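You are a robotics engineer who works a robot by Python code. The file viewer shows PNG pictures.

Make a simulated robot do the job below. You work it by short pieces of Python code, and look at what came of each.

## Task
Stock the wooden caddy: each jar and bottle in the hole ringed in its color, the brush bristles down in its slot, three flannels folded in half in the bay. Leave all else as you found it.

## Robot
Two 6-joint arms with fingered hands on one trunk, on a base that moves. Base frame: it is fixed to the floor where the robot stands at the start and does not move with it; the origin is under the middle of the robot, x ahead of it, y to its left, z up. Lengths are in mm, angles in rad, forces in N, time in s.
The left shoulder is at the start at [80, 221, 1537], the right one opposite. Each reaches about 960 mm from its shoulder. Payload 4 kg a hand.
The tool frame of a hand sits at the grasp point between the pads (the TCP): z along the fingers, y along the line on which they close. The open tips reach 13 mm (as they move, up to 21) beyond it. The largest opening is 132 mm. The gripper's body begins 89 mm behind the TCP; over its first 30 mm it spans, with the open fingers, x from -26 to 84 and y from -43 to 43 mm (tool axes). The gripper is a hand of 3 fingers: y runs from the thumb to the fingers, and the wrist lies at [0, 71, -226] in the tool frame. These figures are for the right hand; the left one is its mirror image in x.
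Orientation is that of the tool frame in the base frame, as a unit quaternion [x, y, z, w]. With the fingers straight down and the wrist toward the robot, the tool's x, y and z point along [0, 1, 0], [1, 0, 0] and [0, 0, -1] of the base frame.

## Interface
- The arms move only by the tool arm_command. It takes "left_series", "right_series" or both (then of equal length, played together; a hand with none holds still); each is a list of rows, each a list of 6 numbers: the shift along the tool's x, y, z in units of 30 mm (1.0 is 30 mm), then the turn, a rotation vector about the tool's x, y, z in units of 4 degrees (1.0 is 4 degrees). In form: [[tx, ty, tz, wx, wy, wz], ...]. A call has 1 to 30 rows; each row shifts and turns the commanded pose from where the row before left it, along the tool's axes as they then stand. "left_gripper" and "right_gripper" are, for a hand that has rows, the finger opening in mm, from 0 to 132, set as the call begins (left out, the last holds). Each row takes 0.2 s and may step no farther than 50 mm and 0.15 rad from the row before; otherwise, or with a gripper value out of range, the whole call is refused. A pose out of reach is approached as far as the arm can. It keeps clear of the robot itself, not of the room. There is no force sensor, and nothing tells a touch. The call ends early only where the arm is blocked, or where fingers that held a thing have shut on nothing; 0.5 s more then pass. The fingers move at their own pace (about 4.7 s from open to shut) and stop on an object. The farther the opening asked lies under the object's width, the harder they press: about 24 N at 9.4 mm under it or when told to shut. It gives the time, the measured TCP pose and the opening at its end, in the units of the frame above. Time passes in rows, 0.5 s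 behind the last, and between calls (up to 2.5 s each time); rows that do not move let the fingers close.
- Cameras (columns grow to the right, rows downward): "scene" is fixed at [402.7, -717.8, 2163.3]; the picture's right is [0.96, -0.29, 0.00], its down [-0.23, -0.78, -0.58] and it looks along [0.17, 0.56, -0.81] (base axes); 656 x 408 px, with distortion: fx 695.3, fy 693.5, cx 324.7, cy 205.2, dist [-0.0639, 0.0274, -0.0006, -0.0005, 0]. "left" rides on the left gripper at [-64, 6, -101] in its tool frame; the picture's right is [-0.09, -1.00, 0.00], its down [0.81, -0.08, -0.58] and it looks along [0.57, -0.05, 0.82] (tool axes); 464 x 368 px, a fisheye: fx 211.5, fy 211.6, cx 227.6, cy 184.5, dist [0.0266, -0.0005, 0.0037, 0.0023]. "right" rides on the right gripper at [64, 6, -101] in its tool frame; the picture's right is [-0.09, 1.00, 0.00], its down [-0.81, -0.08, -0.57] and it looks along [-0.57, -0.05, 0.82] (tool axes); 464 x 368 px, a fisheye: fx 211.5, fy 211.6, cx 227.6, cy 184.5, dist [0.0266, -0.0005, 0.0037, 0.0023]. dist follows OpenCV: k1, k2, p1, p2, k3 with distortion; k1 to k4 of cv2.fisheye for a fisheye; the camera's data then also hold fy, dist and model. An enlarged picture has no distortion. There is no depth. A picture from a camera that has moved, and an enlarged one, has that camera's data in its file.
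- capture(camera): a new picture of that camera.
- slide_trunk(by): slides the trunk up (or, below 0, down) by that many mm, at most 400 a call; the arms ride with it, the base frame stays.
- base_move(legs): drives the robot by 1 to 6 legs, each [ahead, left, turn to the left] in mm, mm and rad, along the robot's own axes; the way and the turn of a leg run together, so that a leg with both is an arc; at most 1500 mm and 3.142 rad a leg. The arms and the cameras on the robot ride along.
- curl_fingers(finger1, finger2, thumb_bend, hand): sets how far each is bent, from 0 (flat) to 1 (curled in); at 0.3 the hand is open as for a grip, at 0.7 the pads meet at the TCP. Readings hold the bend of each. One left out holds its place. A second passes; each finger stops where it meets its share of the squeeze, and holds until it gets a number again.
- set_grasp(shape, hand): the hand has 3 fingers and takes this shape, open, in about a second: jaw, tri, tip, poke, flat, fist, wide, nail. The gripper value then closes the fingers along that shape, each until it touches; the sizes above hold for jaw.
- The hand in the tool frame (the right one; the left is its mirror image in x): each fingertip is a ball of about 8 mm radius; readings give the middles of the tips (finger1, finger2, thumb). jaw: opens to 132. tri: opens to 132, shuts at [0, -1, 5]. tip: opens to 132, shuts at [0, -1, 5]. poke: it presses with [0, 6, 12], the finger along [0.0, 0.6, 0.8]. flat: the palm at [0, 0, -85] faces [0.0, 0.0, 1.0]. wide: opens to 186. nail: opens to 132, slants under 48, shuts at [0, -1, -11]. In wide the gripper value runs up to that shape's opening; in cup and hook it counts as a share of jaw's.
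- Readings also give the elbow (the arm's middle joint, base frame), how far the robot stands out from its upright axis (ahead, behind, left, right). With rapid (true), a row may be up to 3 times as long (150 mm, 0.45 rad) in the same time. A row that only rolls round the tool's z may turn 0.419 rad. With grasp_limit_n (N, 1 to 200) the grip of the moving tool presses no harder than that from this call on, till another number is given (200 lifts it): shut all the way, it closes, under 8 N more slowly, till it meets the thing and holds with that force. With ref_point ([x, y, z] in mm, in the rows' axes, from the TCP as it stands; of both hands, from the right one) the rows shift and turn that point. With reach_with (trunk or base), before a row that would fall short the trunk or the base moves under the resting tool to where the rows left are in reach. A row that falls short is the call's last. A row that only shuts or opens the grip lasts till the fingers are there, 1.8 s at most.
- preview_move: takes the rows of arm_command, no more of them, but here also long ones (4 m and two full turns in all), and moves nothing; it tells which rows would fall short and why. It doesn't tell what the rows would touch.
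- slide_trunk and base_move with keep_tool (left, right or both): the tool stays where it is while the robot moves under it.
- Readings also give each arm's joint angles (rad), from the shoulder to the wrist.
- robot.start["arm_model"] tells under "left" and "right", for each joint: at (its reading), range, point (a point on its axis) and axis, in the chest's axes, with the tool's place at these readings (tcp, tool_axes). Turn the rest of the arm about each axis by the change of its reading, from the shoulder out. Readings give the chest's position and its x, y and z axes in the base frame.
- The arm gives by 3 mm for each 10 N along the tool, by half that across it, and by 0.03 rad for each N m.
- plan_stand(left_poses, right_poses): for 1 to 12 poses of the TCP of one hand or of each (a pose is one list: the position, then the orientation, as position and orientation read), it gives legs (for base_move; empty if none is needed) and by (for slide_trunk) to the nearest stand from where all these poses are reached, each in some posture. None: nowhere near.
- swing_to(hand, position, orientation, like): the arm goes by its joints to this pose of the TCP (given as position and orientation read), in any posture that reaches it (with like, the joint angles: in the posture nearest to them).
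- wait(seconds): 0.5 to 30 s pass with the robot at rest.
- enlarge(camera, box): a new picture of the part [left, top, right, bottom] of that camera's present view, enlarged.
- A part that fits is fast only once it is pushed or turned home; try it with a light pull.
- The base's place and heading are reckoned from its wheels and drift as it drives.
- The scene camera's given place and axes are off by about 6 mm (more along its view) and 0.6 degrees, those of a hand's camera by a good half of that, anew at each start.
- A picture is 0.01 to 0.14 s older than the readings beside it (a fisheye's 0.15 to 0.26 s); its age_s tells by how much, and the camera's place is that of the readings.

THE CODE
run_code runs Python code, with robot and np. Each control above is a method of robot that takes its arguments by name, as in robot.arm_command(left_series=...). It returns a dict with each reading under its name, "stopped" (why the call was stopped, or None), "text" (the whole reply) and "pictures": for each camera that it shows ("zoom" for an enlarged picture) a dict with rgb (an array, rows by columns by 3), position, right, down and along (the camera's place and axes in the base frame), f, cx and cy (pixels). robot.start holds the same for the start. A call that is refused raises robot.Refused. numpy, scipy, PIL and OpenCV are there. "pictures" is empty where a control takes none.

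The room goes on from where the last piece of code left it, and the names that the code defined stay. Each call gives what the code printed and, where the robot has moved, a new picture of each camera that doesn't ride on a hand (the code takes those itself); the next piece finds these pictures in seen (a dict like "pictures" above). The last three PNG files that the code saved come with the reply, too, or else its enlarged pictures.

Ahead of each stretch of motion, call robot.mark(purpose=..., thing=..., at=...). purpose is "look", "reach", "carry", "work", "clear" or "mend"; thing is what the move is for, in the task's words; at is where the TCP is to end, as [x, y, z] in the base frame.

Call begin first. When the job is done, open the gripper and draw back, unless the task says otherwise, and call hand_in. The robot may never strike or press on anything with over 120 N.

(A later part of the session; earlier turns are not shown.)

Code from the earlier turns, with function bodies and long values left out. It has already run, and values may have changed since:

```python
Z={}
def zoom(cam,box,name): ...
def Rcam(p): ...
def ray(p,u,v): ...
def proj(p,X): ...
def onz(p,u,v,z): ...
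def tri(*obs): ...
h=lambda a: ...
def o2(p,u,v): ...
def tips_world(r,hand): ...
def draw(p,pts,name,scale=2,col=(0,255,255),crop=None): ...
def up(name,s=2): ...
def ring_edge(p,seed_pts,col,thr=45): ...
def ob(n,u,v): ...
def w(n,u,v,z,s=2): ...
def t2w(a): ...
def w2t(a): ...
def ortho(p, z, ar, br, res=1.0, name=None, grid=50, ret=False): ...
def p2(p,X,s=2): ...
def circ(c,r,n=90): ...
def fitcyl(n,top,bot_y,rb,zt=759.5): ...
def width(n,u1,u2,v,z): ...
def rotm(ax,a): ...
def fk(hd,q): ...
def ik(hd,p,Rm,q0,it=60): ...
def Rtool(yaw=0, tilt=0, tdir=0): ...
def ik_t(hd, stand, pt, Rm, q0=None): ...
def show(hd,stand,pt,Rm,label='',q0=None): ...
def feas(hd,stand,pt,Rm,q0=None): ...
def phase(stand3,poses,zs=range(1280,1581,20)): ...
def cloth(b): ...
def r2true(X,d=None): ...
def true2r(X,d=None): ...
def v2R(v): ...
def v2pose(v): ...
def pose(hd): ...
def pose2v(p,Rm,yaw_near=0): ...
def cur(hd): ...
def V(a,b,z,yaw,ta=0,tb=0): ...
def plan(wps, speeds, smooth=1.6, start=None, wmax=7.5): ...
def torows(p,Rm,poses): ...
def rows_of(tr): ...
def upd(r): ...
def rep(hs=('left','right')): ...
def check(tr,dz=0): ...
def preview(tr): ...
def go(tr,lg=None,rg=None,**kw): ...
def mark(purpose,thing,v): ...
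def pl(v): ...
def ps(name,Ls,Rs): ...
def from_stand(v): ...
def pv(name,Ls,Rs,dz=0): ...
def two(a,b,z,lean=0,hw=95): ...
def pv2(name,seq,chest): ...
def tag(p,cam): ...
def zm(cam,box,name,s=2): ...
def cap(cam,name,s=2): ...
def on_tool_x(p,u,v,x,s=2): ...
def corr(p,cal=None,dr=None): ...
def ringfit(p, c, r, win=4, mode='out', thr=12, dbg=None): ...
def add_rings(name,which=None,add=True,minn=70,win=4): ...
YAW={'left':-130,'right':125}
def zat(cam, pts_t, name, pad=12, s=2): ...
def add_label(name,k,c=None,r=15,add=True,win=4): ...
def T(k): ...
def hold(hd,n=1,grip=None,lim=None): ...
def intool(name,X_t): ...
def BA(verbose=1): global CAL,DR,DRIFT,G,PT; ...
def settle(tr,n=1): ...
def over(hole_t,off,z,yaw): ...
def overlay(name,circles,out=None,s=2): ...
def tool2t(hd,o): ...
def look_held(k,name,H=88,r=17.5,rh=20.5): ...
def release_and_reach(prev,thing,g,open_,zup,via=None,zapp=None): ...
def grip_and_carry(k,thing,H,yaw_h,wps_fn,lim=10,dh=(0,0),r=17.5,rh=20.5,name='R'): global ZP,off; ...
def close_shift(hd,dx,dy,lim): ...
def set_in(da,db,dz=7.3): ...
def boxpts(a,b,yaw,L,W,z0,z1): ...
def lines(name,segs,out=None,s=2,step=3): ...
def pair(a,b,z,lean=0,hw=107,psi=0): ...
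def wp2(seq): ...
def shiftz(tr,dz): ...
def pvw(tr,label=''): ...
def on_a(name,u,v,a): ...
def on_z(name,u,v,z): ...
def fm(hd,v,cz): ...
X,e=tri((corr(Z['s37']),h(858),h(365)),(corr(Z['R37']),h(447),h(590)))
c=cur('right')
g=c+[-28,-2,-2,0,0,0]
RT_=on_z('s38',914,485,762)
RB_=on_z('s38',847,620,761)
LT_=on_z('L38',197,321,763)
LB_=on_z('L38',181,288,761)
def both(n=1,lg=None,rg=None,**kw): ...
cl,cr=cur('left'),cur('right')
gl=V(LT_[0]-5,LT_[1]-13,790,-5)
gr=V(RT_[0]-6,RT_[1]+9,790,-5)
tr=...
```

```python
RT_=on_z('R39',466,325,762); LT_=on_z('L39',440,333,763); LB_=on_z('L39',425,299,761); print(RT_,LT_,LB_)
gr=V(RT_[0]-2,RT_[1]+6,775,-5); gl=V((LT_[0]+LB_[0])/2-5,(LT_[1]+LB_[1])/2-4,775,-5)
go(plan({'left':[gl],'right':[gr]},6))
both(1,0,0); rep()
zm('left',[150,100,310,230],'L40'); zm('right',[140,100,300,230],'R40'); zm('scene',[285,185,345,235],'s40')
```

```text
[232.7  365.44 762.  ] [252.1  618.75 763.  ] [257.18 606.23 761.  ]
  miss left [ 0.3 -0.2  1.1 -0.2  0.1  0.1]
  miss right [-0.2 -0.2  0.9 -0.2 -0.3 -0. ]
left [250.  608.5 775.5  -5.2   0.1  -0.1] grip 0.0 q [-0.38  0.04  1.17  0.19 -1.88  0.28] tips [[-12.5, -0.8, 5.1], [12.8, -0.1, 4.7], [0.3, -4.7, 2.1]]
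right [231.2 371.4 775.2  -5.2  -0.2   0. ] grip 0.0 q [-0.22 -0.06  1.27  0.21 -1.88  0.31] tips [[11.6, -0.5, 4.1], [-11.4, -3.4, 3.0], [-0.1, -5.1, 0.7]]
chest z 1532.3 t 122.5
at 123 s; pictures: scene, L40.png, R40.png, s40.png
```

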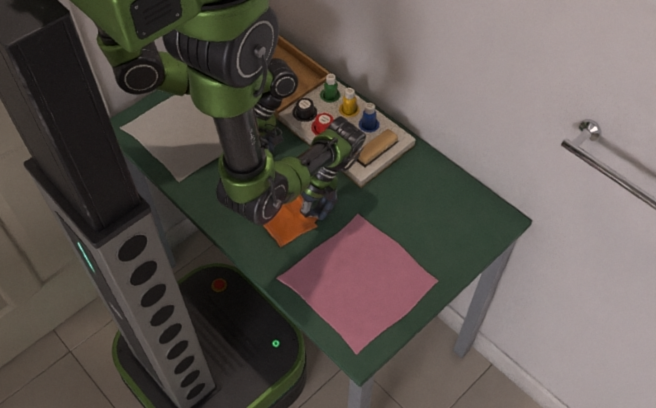

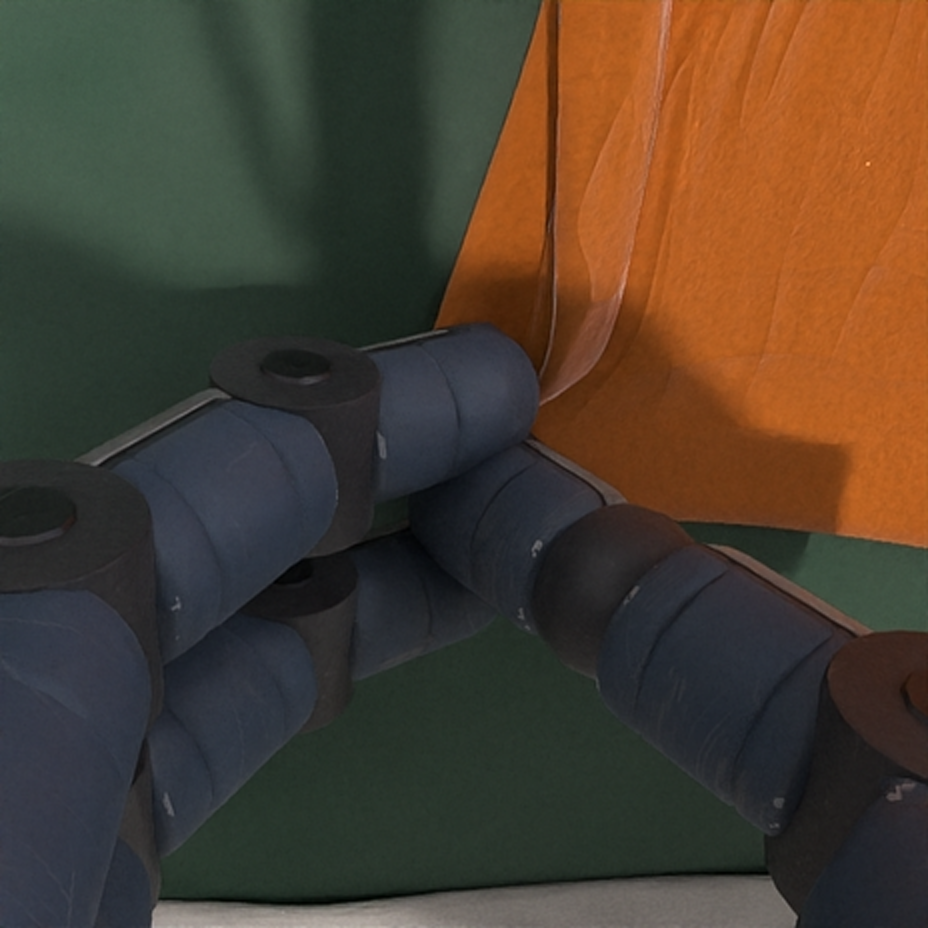

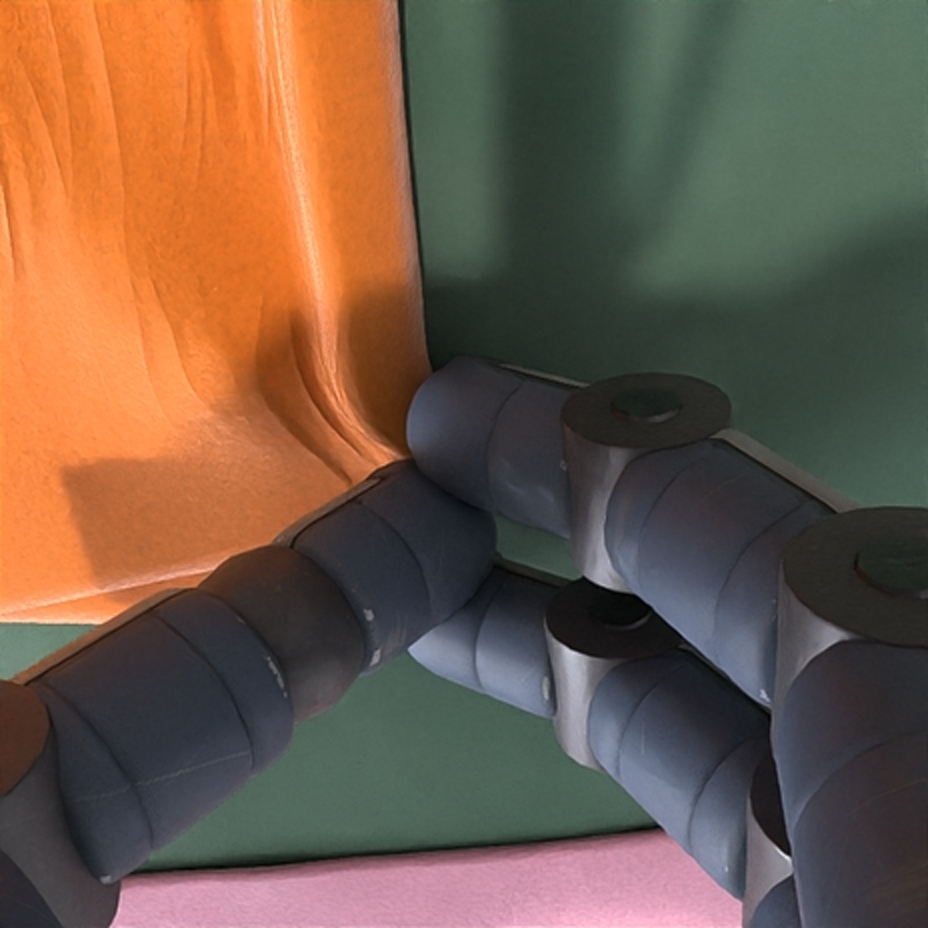

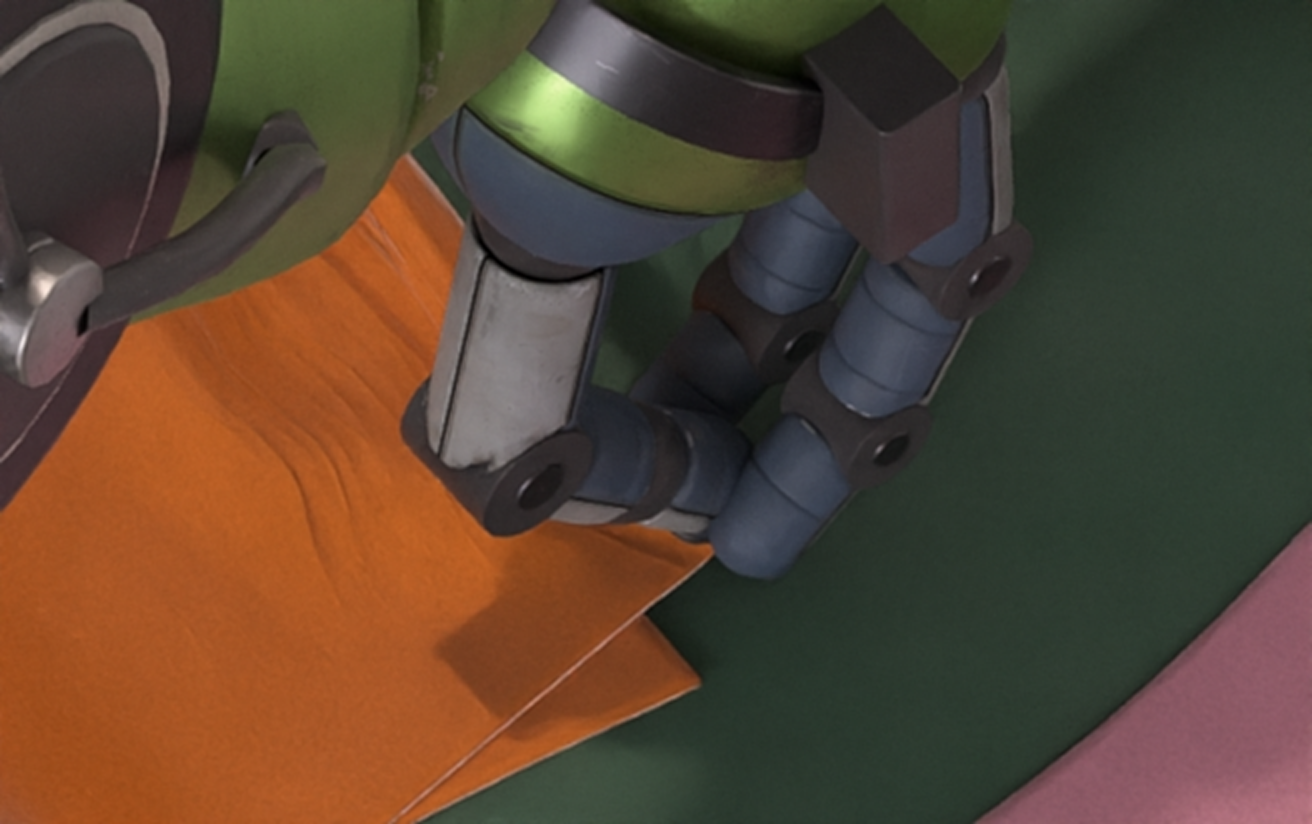

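```python
cl,cr=cur('left'),cur('right')
tr=settle(plan({'left':[cl+[-6,0,32,0,7,0]],'right':[cr+[-6,0,32,0,7,0]]},10),2); check(tr); assert pvw(tr)
go(tr); rep()
cap('left','L41'); cap('right','R41'); zm('scene',[270,180,345,245],'s41')
```

```text
check left rows 7 err 0.0 margin (np.float64(0.12), 4, 6) end q [-0.41 -0.08  1.42  0.17 -1.89  0.33] wrist max a 317 b 731 elbow min z 1156
 check right rows 7 err 0.0 margin (np.float64(0.12), 4, 0) end q [-0.25 -0.18  1.51  0.2  -1.88  0.34] wrist max a 299 b 365 elbow min z 1155
 every row is in reach
  miss left [0.1 0.2 0.3 0.  0.1 0. ]
  miss right [-0.7 -0.4 -0.6  0.1 -0.1 -0.3]
left [244.1 608.7 807.8  -5.1   7.1  -0.1] grip 0.0 q [-0.41 -0.09  1.44  0.18 -1.89  0.34] tips [[-12.0, 2.2, 4.3], [12.0, 2.2, 4.8], [0.3, -4.7, 2.1]]
right [224.5 371.  806.6  -5.    6.7  -0.3] grip 0.0 q [-0.25 -0.19  1.52  0.2  -1.88  0.35] tips [[12.4, 0.3, 4.0], [-12.7, -0.3, 2.8], [-0.1, -5.1, 0.7]]
chest z 1532.3 t 124.5
at 125 s; pictures: scene, L41.png, R41.png, s41.png
```

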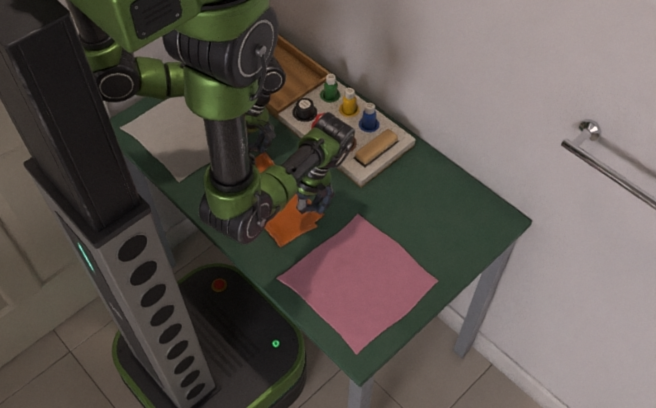

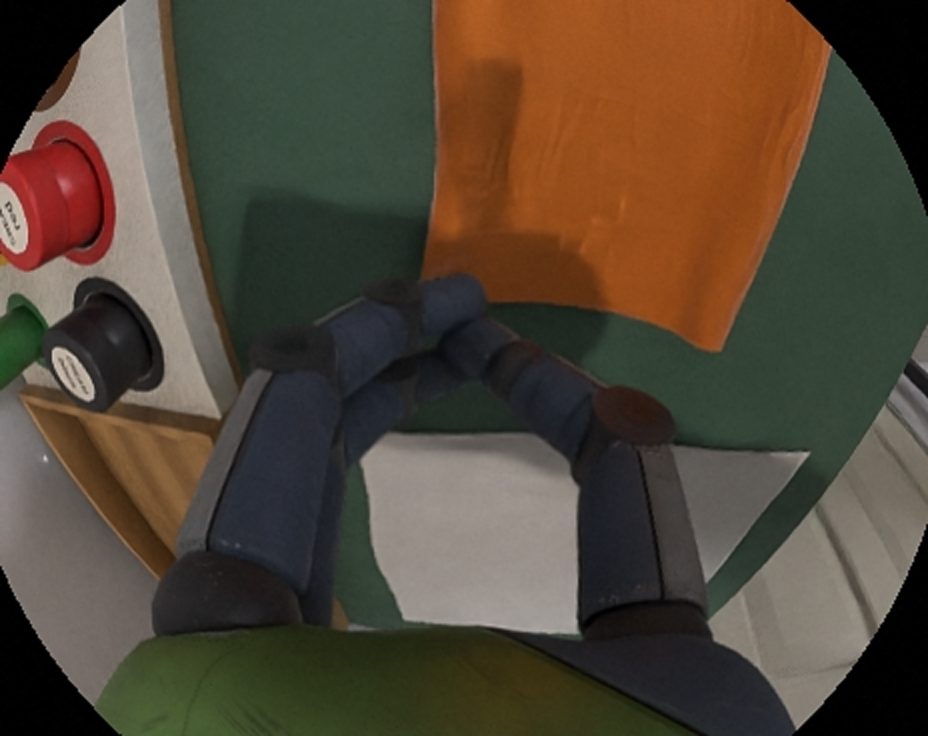

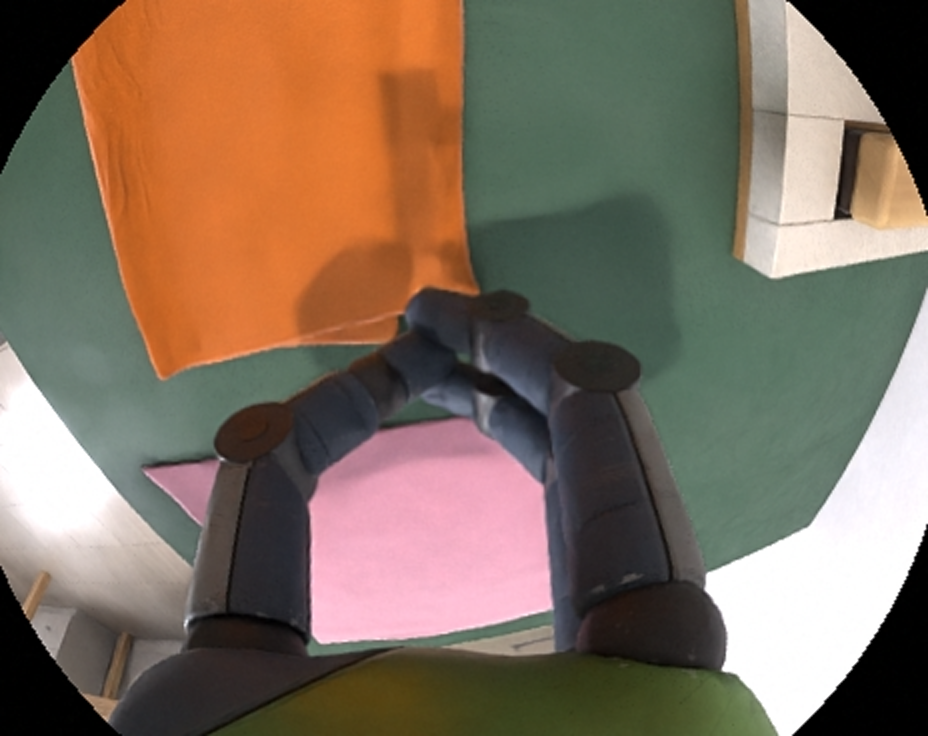

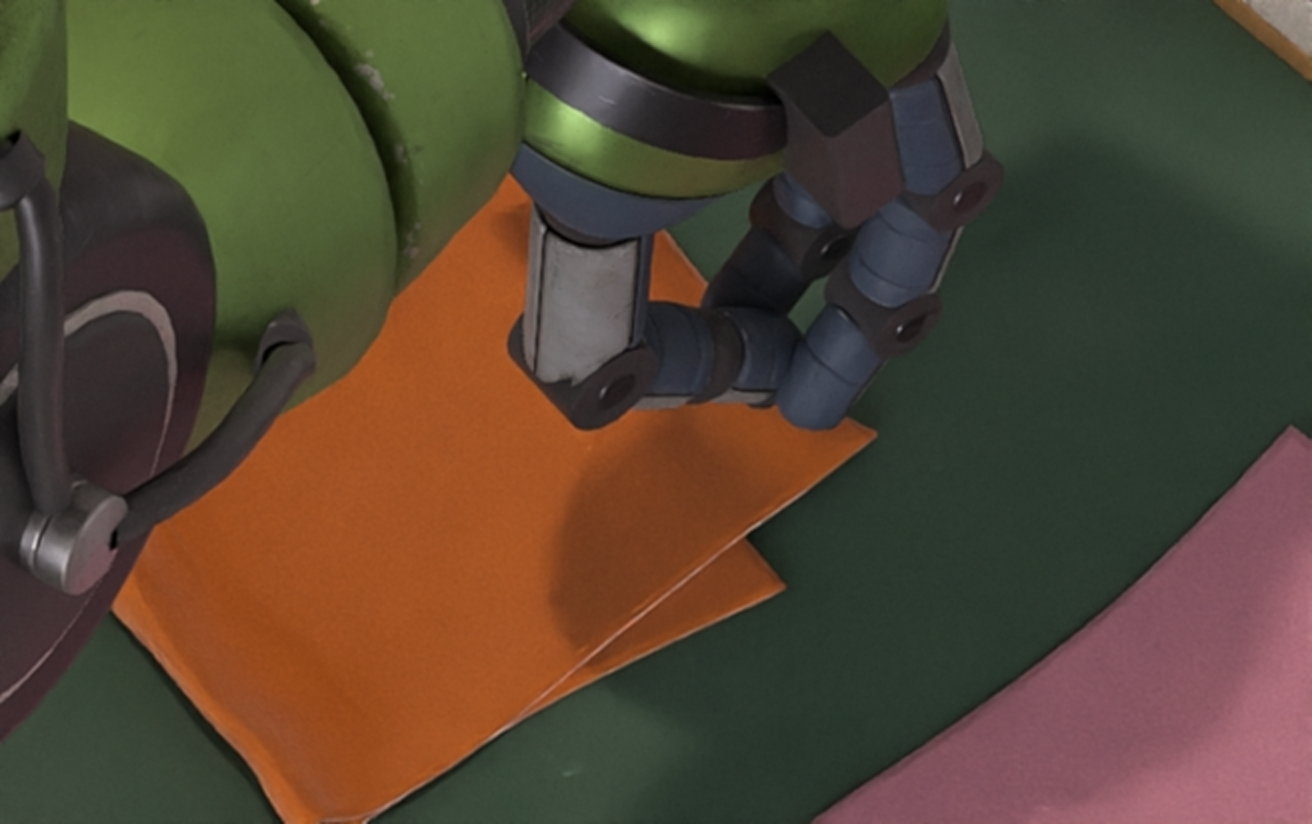

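```python
zm('left',[180,0,330,180],'L42'); zm('scene',[240,135,290,180],'s42')
print('right top',on_z('s41',877,434,762),'bottom',on_z('s41',786,588,761),'fold',on_z('R41',163,378,765),on_z('R41',74,60,765))
print('left fold',on_z('L41',720,350,765),on_z('L41',833,45,765),'edge',[on_z('L41',u,v,763) for u,v in[(423,275),(437,170),(435,2)]],on_z('L41',500,303,763))
print('right edge',[on_z('R41',u,v,762) for u,v in[(476,285),(463,200),(464,2)]])
ortho(Z['L41'],763,(60,320),(480,680),0.3,'oL.png',grid=20)
```

```text
right top [243.19 364.06 762.  ] bottom [206.65 350.65 761.  ] fold [ 99.68 366.97 765.  ] [121.02 499.54 765.  ]
left fold [136.96 628.11 765.  ] [118.87 499.7  765.  ] edge [array([263.08, 606.82, 763.  ]), array([257.11, 566.5 , 763.  ]), array([257.5 , 507.88, 763.  ])] [233.05 616.85 763.  ]
right edge [array([241.78, 371.91, 762.  ]), array([242.49, 405.11, 762.  ]), array([254.78, 472.54, 762.  ])]
at 125 s; pictures: L42.png, s42.png, oL.png
```

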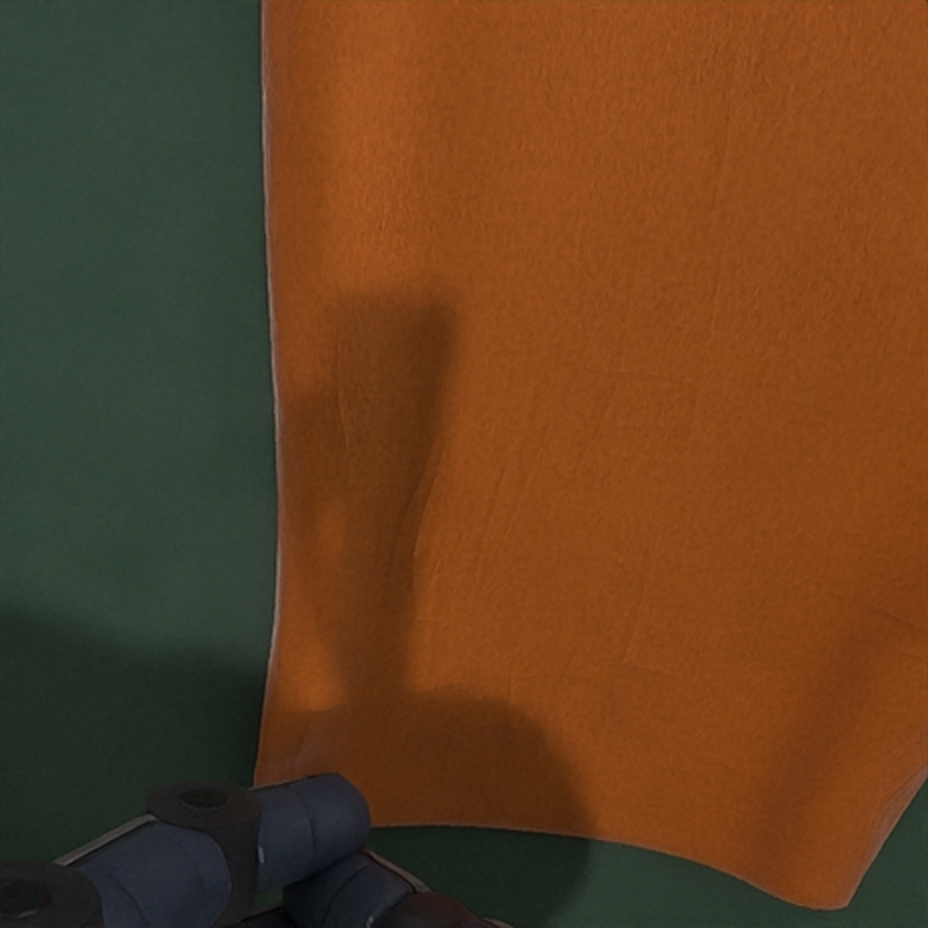

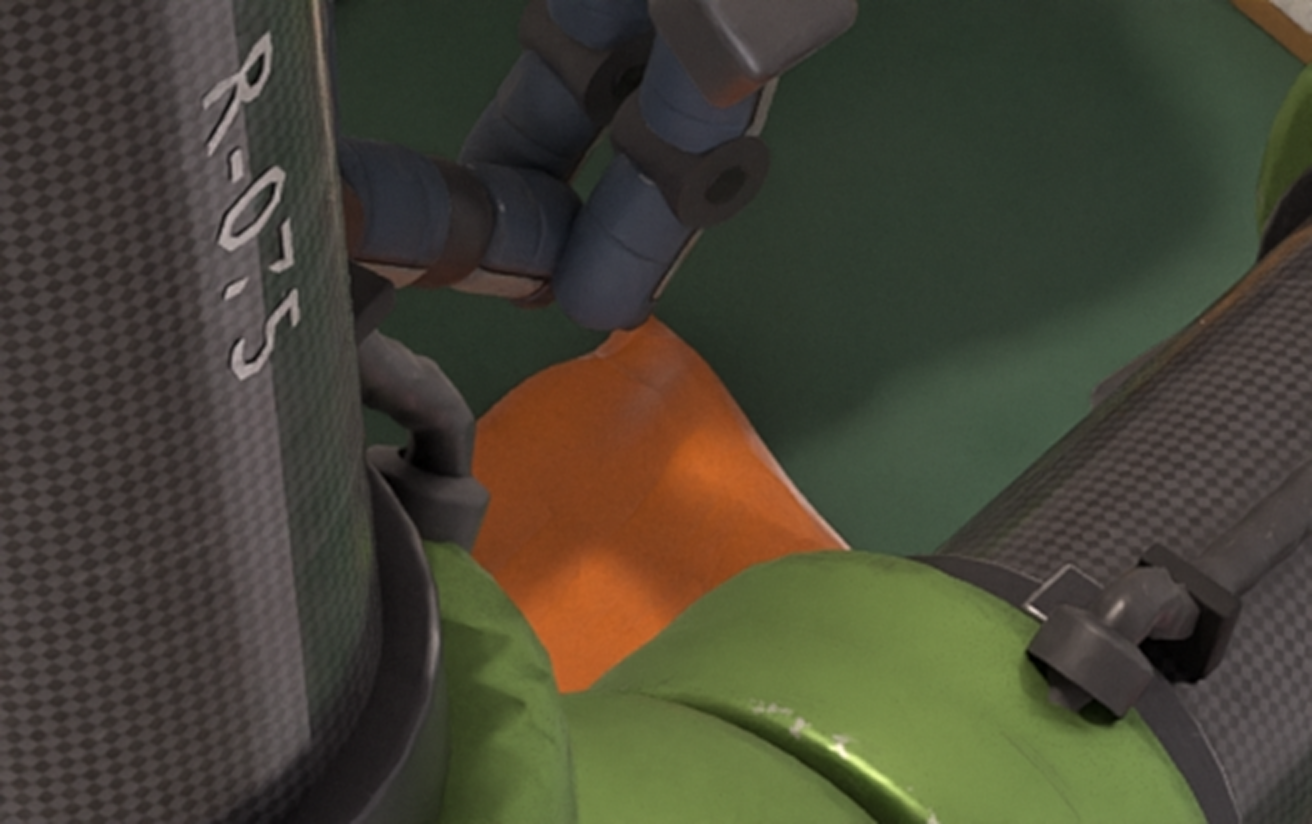

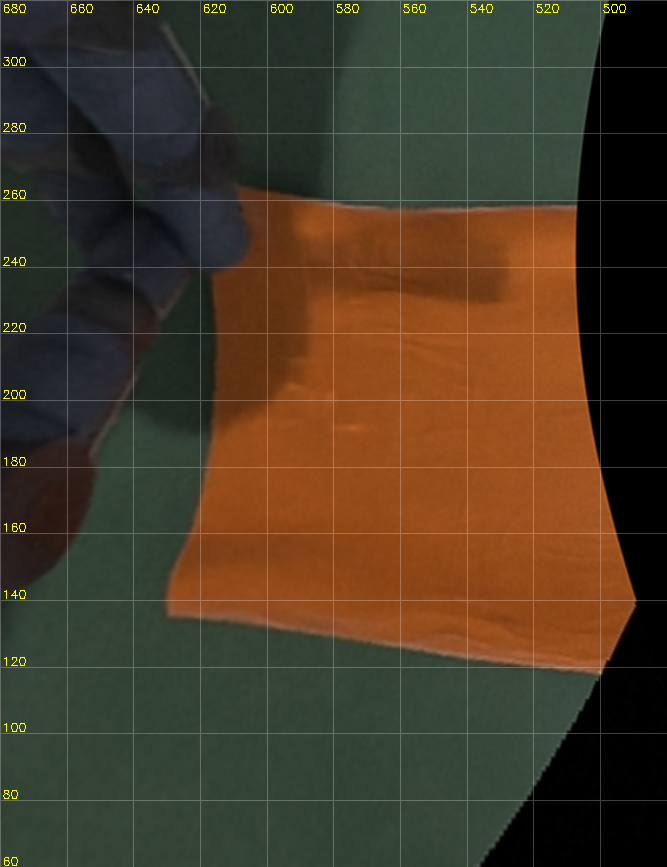

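```python
l0_,r0_=V(249,592,772.5,-8,8,-1),V(230,387,771.5,-8,8,-1)
l1_,r1_=l0_+[82,-20,-.7,0,2,0],r0_+[53,-16,0,0,2,0]
tr=plan({'left':[l0_+[0,0,12,0,0,0],l0_],'right':[r0_+[0,0,12,0,0,0],r0_]},[14,6]); check(tr); assert pvw(tr)
mark('mend','orange flannel',r1_)
go(tr); rep()
zl,zr=cur('left')[2],cur('right')[2]
def go_from(start,wps,speeds,n=0,**kw):
    # rows reckoned from the commanded pose (keeps a press)
    tr=settle(plan(wps,speeds,start=start),n) if n else plan(wps,speeds,start=start)
    a={hd+'_series':torows(*v2pose(start[hd]),[v2pose(v) for v in tr[hd]]) for hd in tr}
    r=upd(robot.arm_command(**a,**kw))
    for hd in tr: YAW[hd]=tr[hd][-1][3]; print('  miss',hd,(cur(hd)-tr[hd][-1]).round(1))
    return r
lm,rm=(l0_+l1_)/2,(r0_+r1_)/2
go_from({'left':l0_,'right':r0_},{'left':[lm],'right':[rm]},10); rep()
cap('left','L43'); cap('right','R43'); zm('scene',[250,150,360,250],'s43')
```

```text
check left rows 6 err 0.0 margin (np.float64(0.13), 4, 0) end q [-0.45 -0.02  1.25  0.17 -1.76  0.3 ] wrist max a 287 b 730 elbow min z 1156
 check right rows 6 err 0.0 margin (np.float64(0.14), 4, 0) end q [-0.3  -0.13  1.36  0.23 -1.74  0.42] wrist max a 268 b 381 elbow min z 1156
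 every row is in reach
  miss left [ 2.2 -0.9  1.8 -0.  -0.1 -0.3]
  miss right [2.1 0.7 1.7 0.2 0.3 0.2]
left [251.2 591.1 774.3  -8.    7.9  -1.3] grip 0.0 q [-0.46 -0.03  1.27  0.17 -1.77  0.3 ] tips [[-11.8, -1.3, 4.3], [12.0, -0.3, 3.4], [0.2, -2.3, 1.3]]
right [232.1 387.7 773.2  -7.8   8.3  -0.8] grip 0.0 q [-0.3  -0.14  1.38  0.23 -1.74  0.41] tips [[11.7, -1.6, 3.7], [-12.7, -0.3, 2.8], [0.5, -3.0, -0.9]]
chest z 1532.4 t 126.4
  miss left [-2.   0.3  0.9 -0.2 -0.3 -0.1]
  miss right [-1.2  1.   1.4  0.3 -0.3  0.4]
left [288.  582.3 773.   -8.2   8.7  -1.1] grip 0.0 q [-0.44  0.07  1.15  0.15 -1.74  0.28] tips [[-12.2, -4.5, 2.4], [12.3, -1.0, 2.9], [0.2, -2.3, 1.3]]
right [255.3 380.  772.9  -7.7   8.7  -0.6] grip 0.0 q [-0.26 -0.09  1.32  0.21 -1.74  0.37] tips [[12.0, -2.0, 2.3], [-12.0, -2.6, 2.8], [-0.6, -4.2, -0.2]]
chest z 1532.3 t 128.0
at 128 s; pictures: scene, L43.png, R43.png, s43.png
```

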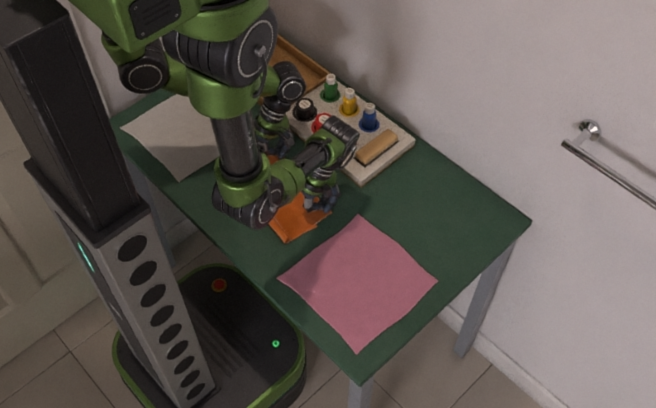

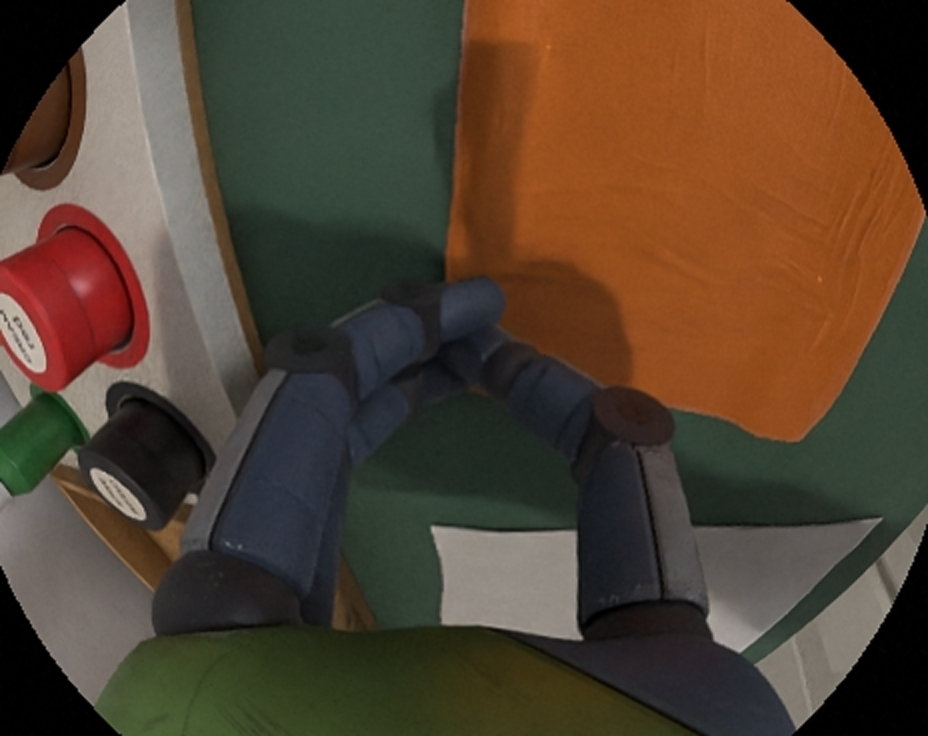

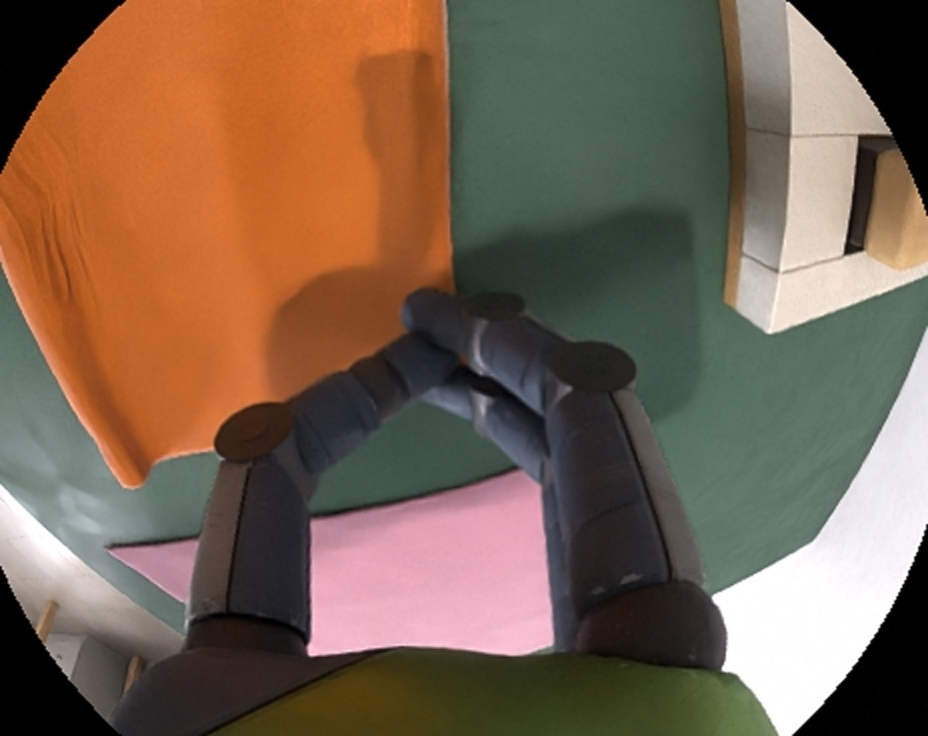

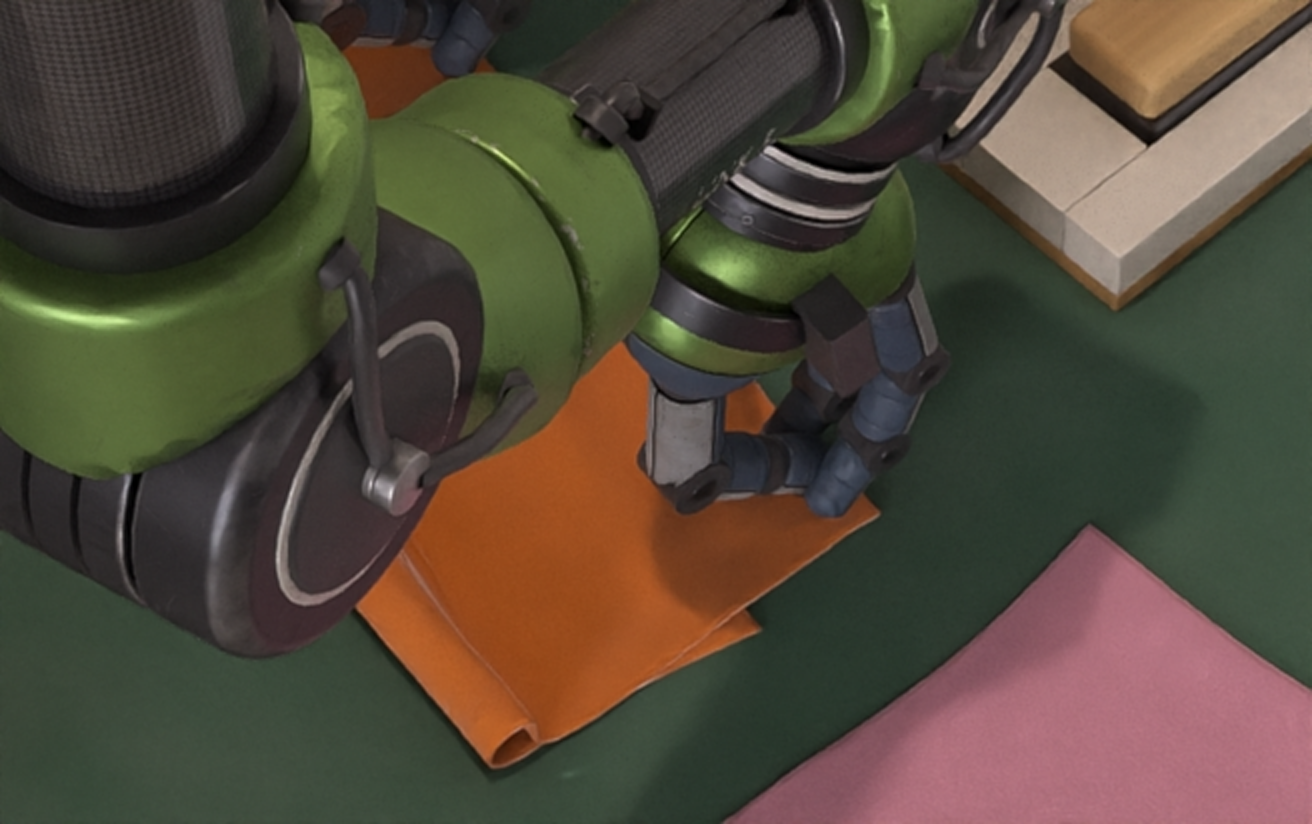

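```python
print('right top',on_z('s43',880,515,762),'bottom',on_z('s43',761,631,761),'fold',on_z('s43',492,768,763),on_z('R43',130,488,768))
print('left fold',on_z('L43',800,441,766),'edge',on_z('L43',446,275,762))
go_from({'left':lm,'right':rm},{'left':[l1_],'right':[r1_]},10,1); rep()
cap('left','L44'); cap('right','R44'); zm('scene',[250,150,360,250],'s44')
```

```text
right top [259.63 355.48 762.  ] bottom [206.23 350.17 761.  ] fold [116.8  368.07 763.  ] [114.4  358.39 768.  ]
left fold [154.58 622.93 766.  ] edge [292.53 565.76 762.  ]
  miss left [-1.5 -0.   0.9  0.  -0.3  0. ]
  miss right [-0.5  1.   1.5 -0.1 -0.   0. ]
left [329.5 572.  772.7  -8.    9.7  -1. ] grip 0.0 q [-0.42  0.19  0.99  0.14 -1.7   0.27] tips [[-11.2, -5.7, 2.1], [12.3, -1.0, 2.9], [0.2, -2.3, 1.3]]
right [282.5 372.  773.   -8.1  10.   -1. ] grip 0.0 q [-0.22 -0.04  1.27  0.19 -1.73  0.34] tips [[12.0, -2.0, 2.3], [-12.0, -2.6, 2.8], [0.2, -2.6, -0.1]]
chest z 1532.3 t 129.7
at 130 s; pictures: scene, L44.png, R44.png, s44.png
```

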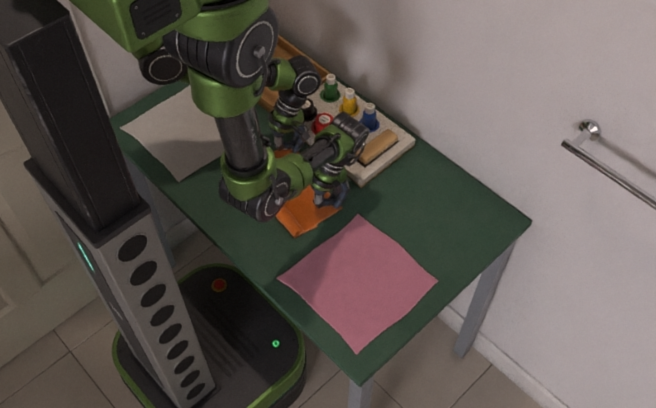

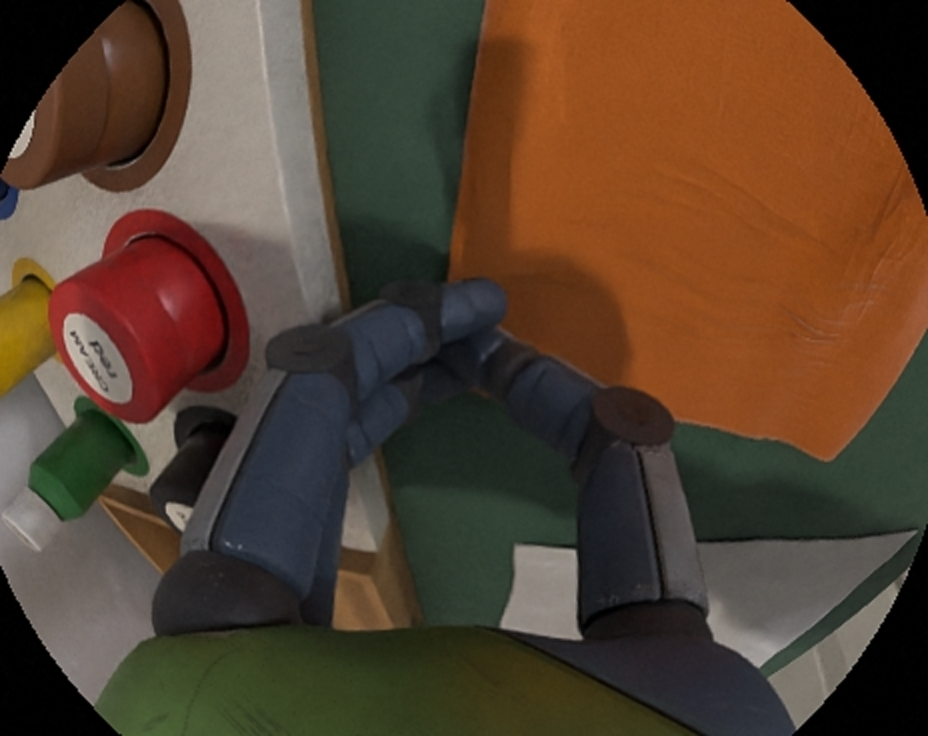

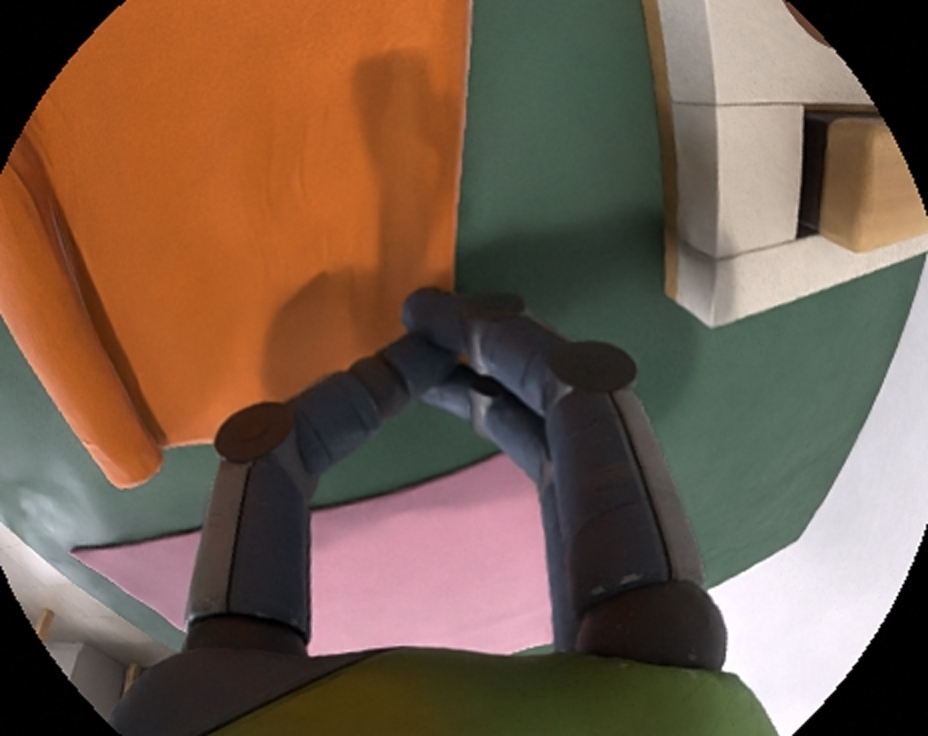

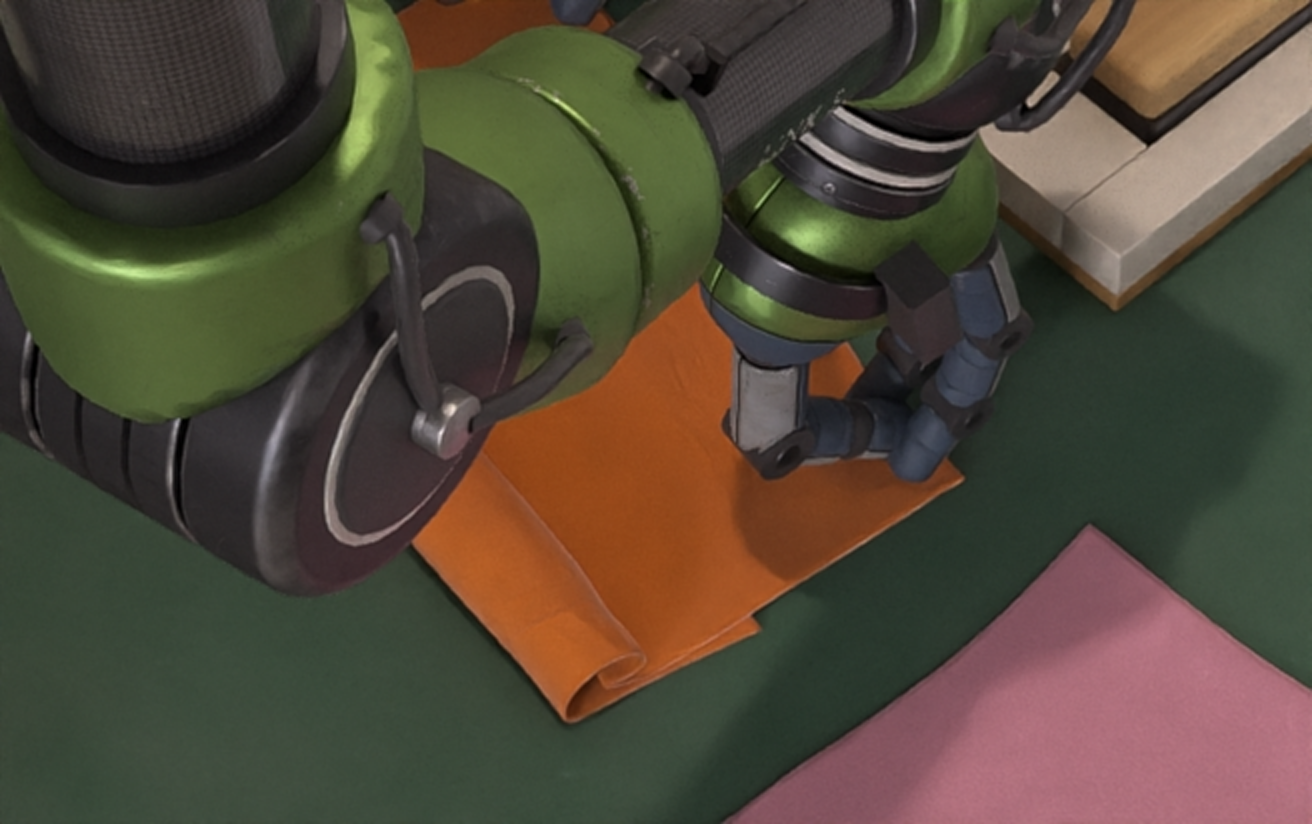

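```python
zm('scene',[285,210,325,240],'s45'); zm('right',[0,60,120,260],'R45'); zm('left',[340,60,464,250],'L45')
print('right top',on_z('s44',963,479,762),'bottom',on_z('s44',761,631,761),'fold',on_z('s44',568,722,763))
print('left fold',on_z('L44',828,460,766),'edge',on_z('L44',449,275,762))
```

```text
right top [286.63 347.84 762.  ] bottom [206.23 350.17 761.  ] fold [143.2  364.66 763.  ]
left fold [176.53 620.46 766.  ] edge [333.23 555.47 762.  ]
at 130 s; pictures: s45.png, R45.png, L45.png
```

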